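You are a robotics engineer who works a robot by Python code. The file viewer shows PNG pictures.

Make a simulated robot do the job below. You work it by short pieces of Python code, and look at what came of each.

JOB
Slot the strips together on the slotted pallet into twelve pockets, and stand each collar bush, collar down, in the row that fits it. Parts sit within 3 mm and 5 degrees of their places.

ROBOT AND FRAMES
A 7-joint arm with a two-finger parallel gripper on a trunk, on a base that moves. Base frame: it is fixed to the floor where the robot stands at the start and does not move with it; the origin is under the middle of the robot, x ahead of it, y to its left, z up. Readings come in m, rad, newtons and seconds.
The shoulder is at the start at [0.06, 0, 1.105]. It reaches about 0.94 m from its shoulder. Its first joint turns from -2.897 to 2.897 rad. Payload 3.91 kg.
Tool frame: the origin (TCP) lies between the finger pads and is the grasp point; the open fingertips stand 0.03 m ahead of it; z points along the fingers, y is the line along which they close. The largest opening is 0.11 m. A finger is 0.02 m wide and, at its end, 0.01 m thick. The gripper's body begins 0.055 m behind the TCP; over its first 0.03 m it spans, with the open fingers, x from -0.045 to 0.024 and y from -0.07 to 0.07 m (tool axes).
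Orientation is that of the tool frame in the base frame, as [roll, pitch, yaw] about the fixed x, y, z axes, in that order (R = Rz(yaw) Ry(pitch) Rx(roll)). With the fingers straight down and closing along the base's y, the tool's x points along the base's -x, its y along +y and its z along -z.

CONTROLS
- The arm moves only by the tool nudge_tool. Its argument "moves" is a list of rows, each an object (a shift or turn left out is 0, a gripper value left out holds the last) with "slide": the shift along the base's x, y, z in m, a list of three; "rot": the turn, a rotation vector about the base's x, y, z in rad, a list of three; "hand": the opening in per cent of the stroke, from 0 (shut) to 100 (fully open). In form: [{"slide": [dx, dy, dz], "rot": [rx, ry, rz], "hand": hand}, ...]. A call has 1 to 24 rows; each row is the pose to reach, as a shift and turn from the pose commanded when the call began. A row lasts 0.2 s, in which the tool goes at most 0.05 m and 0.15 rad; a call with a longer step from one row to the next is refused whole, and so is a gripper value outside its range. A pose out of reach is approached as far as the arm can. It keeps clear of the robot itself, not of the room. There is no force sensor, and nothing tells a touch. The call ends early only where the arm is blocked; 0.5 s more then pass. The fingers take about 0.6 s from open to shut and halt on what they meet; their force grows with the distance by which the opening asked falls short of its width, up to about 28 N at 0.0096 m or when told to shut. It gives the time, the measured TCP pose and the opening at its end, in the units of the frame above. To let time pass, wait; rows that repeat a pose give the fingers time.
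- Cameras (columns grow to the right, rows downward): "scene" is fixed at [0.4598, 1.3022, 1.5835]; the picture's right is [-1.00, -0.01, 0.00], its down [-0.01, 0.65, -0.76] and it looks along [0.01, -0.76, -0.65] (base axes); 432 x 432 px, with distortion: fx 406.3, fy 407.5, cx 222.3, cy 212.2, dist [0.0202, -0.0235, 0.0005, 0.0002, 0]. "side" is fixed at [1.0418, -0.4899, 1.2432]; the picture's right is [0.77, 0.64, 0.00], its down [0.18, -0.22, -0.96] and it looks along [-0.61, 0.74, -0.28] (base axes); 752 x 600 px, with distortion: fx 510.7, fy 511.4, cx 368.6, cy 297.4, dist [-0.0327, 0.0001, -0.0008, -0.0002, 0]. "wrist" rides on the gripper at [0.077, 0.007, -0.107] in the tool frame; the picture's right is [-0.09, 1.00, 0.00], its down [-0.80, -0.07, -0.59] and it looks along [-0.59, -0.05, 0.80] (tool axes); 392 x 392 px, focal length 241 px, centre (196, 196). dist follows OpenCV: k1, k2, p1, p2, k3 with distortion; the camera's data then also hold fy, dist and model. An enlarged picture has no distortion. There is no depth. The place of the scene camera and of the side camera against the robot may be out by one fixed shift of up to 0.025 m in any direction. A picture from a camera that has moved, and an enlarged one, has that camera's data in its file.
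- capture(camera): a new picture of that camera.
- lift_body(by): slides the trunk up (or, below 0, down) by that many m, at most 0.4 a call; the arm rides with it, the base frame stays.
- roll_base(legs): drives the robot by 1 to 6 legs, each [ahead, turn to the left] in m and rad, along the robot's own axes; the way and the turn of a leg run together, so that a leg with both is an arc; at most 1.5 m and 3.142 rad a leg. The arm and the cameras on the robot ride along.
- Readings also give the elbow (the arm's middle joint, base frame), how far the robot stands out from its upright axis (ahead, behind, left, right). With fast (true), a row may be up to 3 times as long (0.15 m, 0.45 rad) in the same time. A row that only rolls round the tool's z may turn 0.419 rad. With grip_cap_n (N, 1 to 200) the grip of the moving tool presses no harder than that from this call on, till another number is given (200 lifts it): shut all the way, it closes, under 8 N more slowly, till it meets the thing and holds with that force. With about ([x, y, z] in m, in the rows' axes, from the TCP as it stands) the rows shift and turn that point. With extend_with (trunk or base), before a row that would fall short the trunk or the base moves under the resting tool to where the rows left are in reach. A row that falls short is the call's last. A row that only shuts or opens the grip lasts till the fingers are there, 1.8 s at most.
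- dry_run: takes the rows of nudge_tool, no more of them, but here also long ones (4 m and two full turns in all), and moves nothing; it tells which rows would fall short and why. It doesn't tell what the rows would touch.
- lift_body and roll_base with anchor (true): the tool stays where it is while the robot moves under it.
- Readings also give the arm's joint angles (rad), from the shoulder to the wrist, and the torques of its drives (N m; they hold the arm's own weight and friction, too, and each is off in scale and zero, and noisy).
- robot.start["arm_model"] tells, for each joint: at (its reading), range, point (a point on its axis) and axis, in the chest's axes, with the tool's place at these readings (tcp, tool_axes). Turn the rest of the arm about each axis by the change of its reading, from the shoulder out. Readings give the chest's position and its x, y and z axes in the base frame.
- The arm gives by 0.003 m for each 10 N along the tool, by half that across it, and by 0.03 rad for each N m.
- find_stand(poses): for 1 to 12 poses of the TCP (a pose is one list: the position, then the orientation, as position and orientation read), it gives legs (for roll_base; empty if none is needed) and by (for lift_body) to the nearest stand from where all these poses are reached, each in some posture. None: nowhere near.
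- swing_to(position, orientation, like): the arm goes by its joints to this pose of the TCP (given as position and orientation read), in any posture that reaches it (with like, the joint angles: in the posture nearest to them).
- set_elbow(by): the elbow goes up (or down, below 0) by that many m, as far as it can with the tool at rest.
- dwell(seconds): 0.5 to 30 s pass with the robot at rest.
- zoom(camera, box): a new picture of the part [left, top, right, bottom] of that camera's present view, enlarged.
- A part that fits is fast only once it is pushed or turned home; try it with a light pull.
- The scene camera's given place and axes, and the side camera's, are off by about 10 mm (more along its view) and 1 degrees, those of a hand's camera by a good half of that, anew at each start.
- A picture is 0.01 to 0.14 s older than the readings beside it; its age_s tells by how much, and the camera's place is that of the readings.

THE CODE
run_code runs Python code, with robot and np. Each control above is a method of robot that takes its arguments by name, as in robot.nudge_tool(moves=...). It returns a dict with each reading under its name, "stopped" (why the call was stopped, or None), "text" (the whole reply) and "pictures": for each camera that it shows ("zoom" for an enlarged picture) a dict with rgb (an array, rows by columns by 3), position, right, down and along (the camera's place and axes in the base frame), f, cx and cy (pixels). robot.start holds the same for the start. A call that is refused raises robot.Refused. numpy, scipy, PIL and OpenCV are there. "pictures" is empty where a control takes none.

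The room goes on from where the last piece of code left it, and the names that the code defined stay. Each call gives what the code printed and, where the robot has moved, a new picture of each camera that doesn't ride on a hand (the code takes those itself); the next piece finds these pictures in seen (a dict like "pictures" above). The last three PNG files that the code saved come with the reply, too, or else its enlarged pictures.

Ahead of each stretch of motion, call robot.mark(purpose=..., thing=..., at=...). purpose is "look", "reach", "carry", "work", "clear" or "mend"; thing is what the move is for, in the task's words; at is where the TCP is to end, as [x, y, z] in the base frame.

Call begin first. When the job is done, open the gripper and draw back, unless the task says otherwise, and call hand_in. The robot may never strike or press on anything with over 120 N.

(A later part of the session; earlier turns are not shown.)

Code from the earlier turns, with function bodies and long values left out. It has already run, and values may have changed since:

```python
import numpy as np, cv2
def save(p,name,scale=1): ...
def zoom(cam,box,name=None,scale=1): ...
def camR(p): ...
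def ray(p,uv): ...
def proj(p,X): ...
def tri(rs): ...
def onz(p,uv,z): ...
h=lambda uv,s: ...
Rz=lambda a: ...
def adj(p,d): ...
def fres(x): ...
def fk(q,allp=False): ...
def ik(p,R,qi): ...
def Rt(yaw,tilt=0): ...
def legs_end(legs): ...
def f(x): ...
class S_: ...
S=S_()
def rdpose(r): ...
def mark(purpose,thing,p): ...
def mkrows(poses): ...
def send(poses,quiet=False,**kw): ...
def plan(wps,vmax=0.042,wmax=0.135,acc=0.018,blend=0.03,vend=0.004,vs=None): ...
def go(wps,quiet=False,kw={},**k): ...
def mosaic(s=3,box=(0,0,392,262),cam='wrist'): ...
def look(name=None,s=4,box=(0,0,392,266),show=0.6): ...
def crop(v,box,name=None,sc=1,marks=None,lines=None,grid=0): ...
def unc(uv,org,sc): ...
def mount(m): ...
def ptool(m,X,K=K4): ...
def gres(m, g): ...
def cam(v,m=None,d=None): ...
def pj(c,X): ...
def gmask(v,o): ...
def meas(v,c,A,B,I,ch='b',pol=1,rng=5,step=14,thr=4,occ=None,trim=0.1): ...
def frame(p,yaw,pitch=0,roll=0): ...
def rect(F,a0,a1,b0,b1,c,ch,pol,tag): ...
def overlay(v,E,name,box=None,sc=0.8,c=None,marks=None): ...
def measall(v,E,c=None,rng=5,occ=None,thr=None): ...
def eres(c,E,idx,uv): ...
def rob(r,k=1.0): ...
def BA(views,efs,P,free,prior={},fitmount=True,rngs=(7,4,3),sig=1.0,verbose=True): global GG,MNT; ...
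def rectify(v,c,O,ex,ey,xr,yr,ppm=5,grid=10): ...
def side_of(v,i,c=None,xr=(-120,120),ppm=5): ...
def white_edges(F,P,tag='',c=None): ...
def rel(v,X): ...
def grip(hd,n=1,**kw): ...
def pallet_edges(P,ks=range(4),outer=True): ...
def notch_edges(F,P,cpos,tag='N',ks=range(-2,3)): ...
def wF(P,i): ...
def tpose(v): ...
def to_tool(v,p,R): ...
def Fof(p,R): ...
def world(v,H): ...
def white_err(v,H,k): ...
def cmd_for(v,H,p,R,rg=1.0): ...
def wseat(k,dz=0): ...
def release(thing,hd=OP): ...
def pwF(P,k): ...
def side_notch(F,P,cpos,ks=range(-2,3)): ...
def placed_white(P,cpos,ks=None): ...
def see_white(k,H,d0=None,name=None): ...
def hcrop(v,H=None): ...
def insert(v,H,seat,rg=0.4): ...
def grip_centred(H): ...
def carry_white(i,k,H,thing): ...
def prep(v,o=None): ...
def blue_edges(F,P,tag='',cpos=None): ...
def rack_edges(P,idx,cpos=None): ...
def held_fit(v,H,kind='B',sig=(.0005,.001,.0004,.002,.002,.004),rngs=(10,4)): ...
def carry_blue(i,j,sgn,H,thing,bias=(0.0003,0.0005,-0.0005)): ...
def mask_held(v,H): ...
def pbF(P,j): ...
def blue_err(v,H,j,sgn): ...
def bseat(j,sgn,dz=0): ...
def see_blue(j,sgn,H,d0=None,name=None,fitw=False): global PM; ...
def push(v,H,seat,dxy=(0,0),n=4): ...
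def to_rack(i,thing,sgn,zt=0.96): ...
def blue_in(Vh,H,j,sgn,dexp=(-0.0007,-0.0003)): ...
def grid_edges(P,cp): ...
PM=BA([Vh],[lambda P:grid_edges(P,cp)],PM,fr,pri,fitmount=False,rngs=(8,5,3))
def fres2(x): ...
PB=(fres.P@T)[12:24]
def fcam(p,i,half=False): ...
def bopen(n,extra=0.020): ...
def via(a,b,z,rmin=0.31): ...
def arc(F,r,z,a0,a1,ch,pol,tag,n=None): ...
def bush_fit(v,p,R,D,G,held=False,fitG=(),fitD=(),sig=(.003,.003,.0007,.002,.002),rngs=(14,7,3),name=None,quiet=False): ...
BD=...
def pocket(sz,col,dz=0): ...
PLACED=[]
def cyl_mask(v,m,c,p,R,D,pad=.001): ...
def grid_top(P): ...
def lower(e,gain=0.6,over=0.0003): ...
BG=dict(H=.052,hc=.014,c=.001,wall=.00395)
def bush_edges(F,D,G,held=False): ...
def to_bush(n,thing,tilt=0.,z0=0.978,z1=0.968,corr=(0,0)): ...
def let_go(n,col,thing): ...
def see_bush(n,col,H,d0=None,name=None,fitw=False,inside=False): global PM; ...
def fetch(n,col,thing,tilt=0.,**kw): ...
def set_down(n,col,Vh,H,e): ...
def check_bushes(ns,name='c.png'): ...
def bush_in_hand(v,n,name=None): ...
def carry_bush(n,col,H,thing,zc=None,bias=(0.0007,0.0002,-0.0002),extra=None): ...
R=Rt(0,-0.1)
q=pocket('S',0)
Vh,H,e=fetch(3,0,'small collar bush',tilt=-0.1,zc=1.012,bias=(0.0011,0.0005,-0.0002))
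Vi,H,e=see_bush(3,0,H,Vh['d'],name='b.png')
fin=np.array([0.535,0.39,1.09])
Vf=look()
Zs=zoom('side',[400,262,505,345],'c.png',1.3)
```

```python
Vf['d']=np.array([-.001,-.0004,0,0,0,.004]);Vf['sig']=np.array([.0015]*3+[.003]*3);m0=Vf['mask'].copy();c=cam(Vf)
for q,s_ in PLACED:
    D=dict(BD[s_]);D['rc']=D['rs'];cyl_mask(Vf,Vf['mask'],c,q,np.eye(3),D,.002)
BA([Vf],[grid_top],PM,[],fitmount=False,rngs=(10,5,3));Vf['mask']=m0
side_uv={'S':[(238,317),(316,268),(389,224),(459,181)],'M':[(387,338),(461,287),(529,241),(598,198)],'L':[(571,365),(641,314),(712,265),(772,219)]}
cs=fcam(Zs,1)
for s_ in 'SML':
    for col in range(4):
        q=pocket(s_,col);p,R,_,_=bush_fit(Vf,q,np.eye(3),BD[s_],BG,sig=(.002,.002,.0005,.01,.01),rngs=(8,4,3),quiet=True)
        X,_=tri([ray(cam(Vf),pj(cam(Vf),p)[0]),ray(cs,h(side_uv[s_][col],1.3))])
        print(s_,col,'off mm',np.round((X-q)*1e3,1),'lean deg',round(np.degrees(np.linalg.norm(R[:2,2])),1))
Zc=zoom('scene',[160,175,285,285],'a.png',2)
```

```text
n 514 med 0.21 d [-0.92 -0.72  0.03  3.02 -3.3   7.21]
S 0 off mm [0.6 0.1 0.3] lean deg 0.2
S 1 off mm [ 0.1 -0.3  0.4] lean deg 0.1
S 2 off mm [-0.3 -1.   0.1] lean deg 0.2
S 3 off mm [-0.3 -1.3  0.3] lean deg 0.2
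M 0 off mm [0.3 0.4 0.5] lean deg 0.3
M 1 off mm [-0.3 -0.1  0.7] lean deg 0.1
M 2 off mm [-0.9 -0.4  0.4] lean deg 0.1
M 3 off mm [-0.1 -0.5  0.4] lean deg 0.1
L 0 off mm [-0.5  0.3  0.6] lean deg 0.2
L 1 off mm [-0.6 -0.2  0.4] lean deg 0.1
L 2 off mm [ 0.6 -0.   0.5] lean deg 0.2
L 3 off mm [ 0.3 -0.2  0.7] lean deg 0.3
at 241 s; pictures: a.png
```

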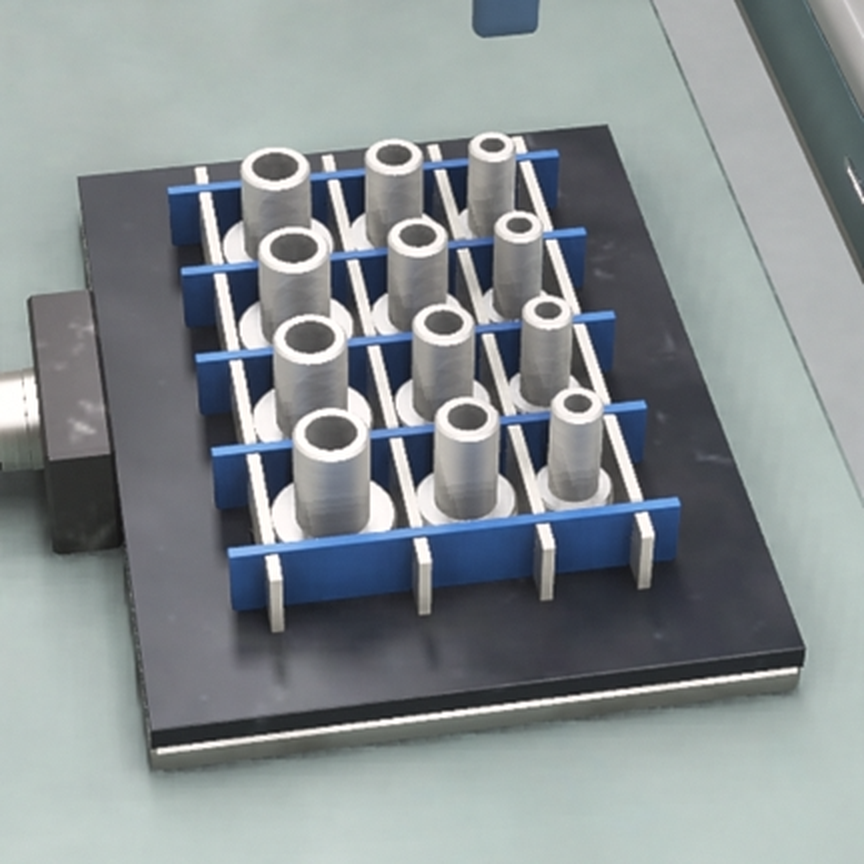

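Request:
hand_in()

```text
Handed in.
```

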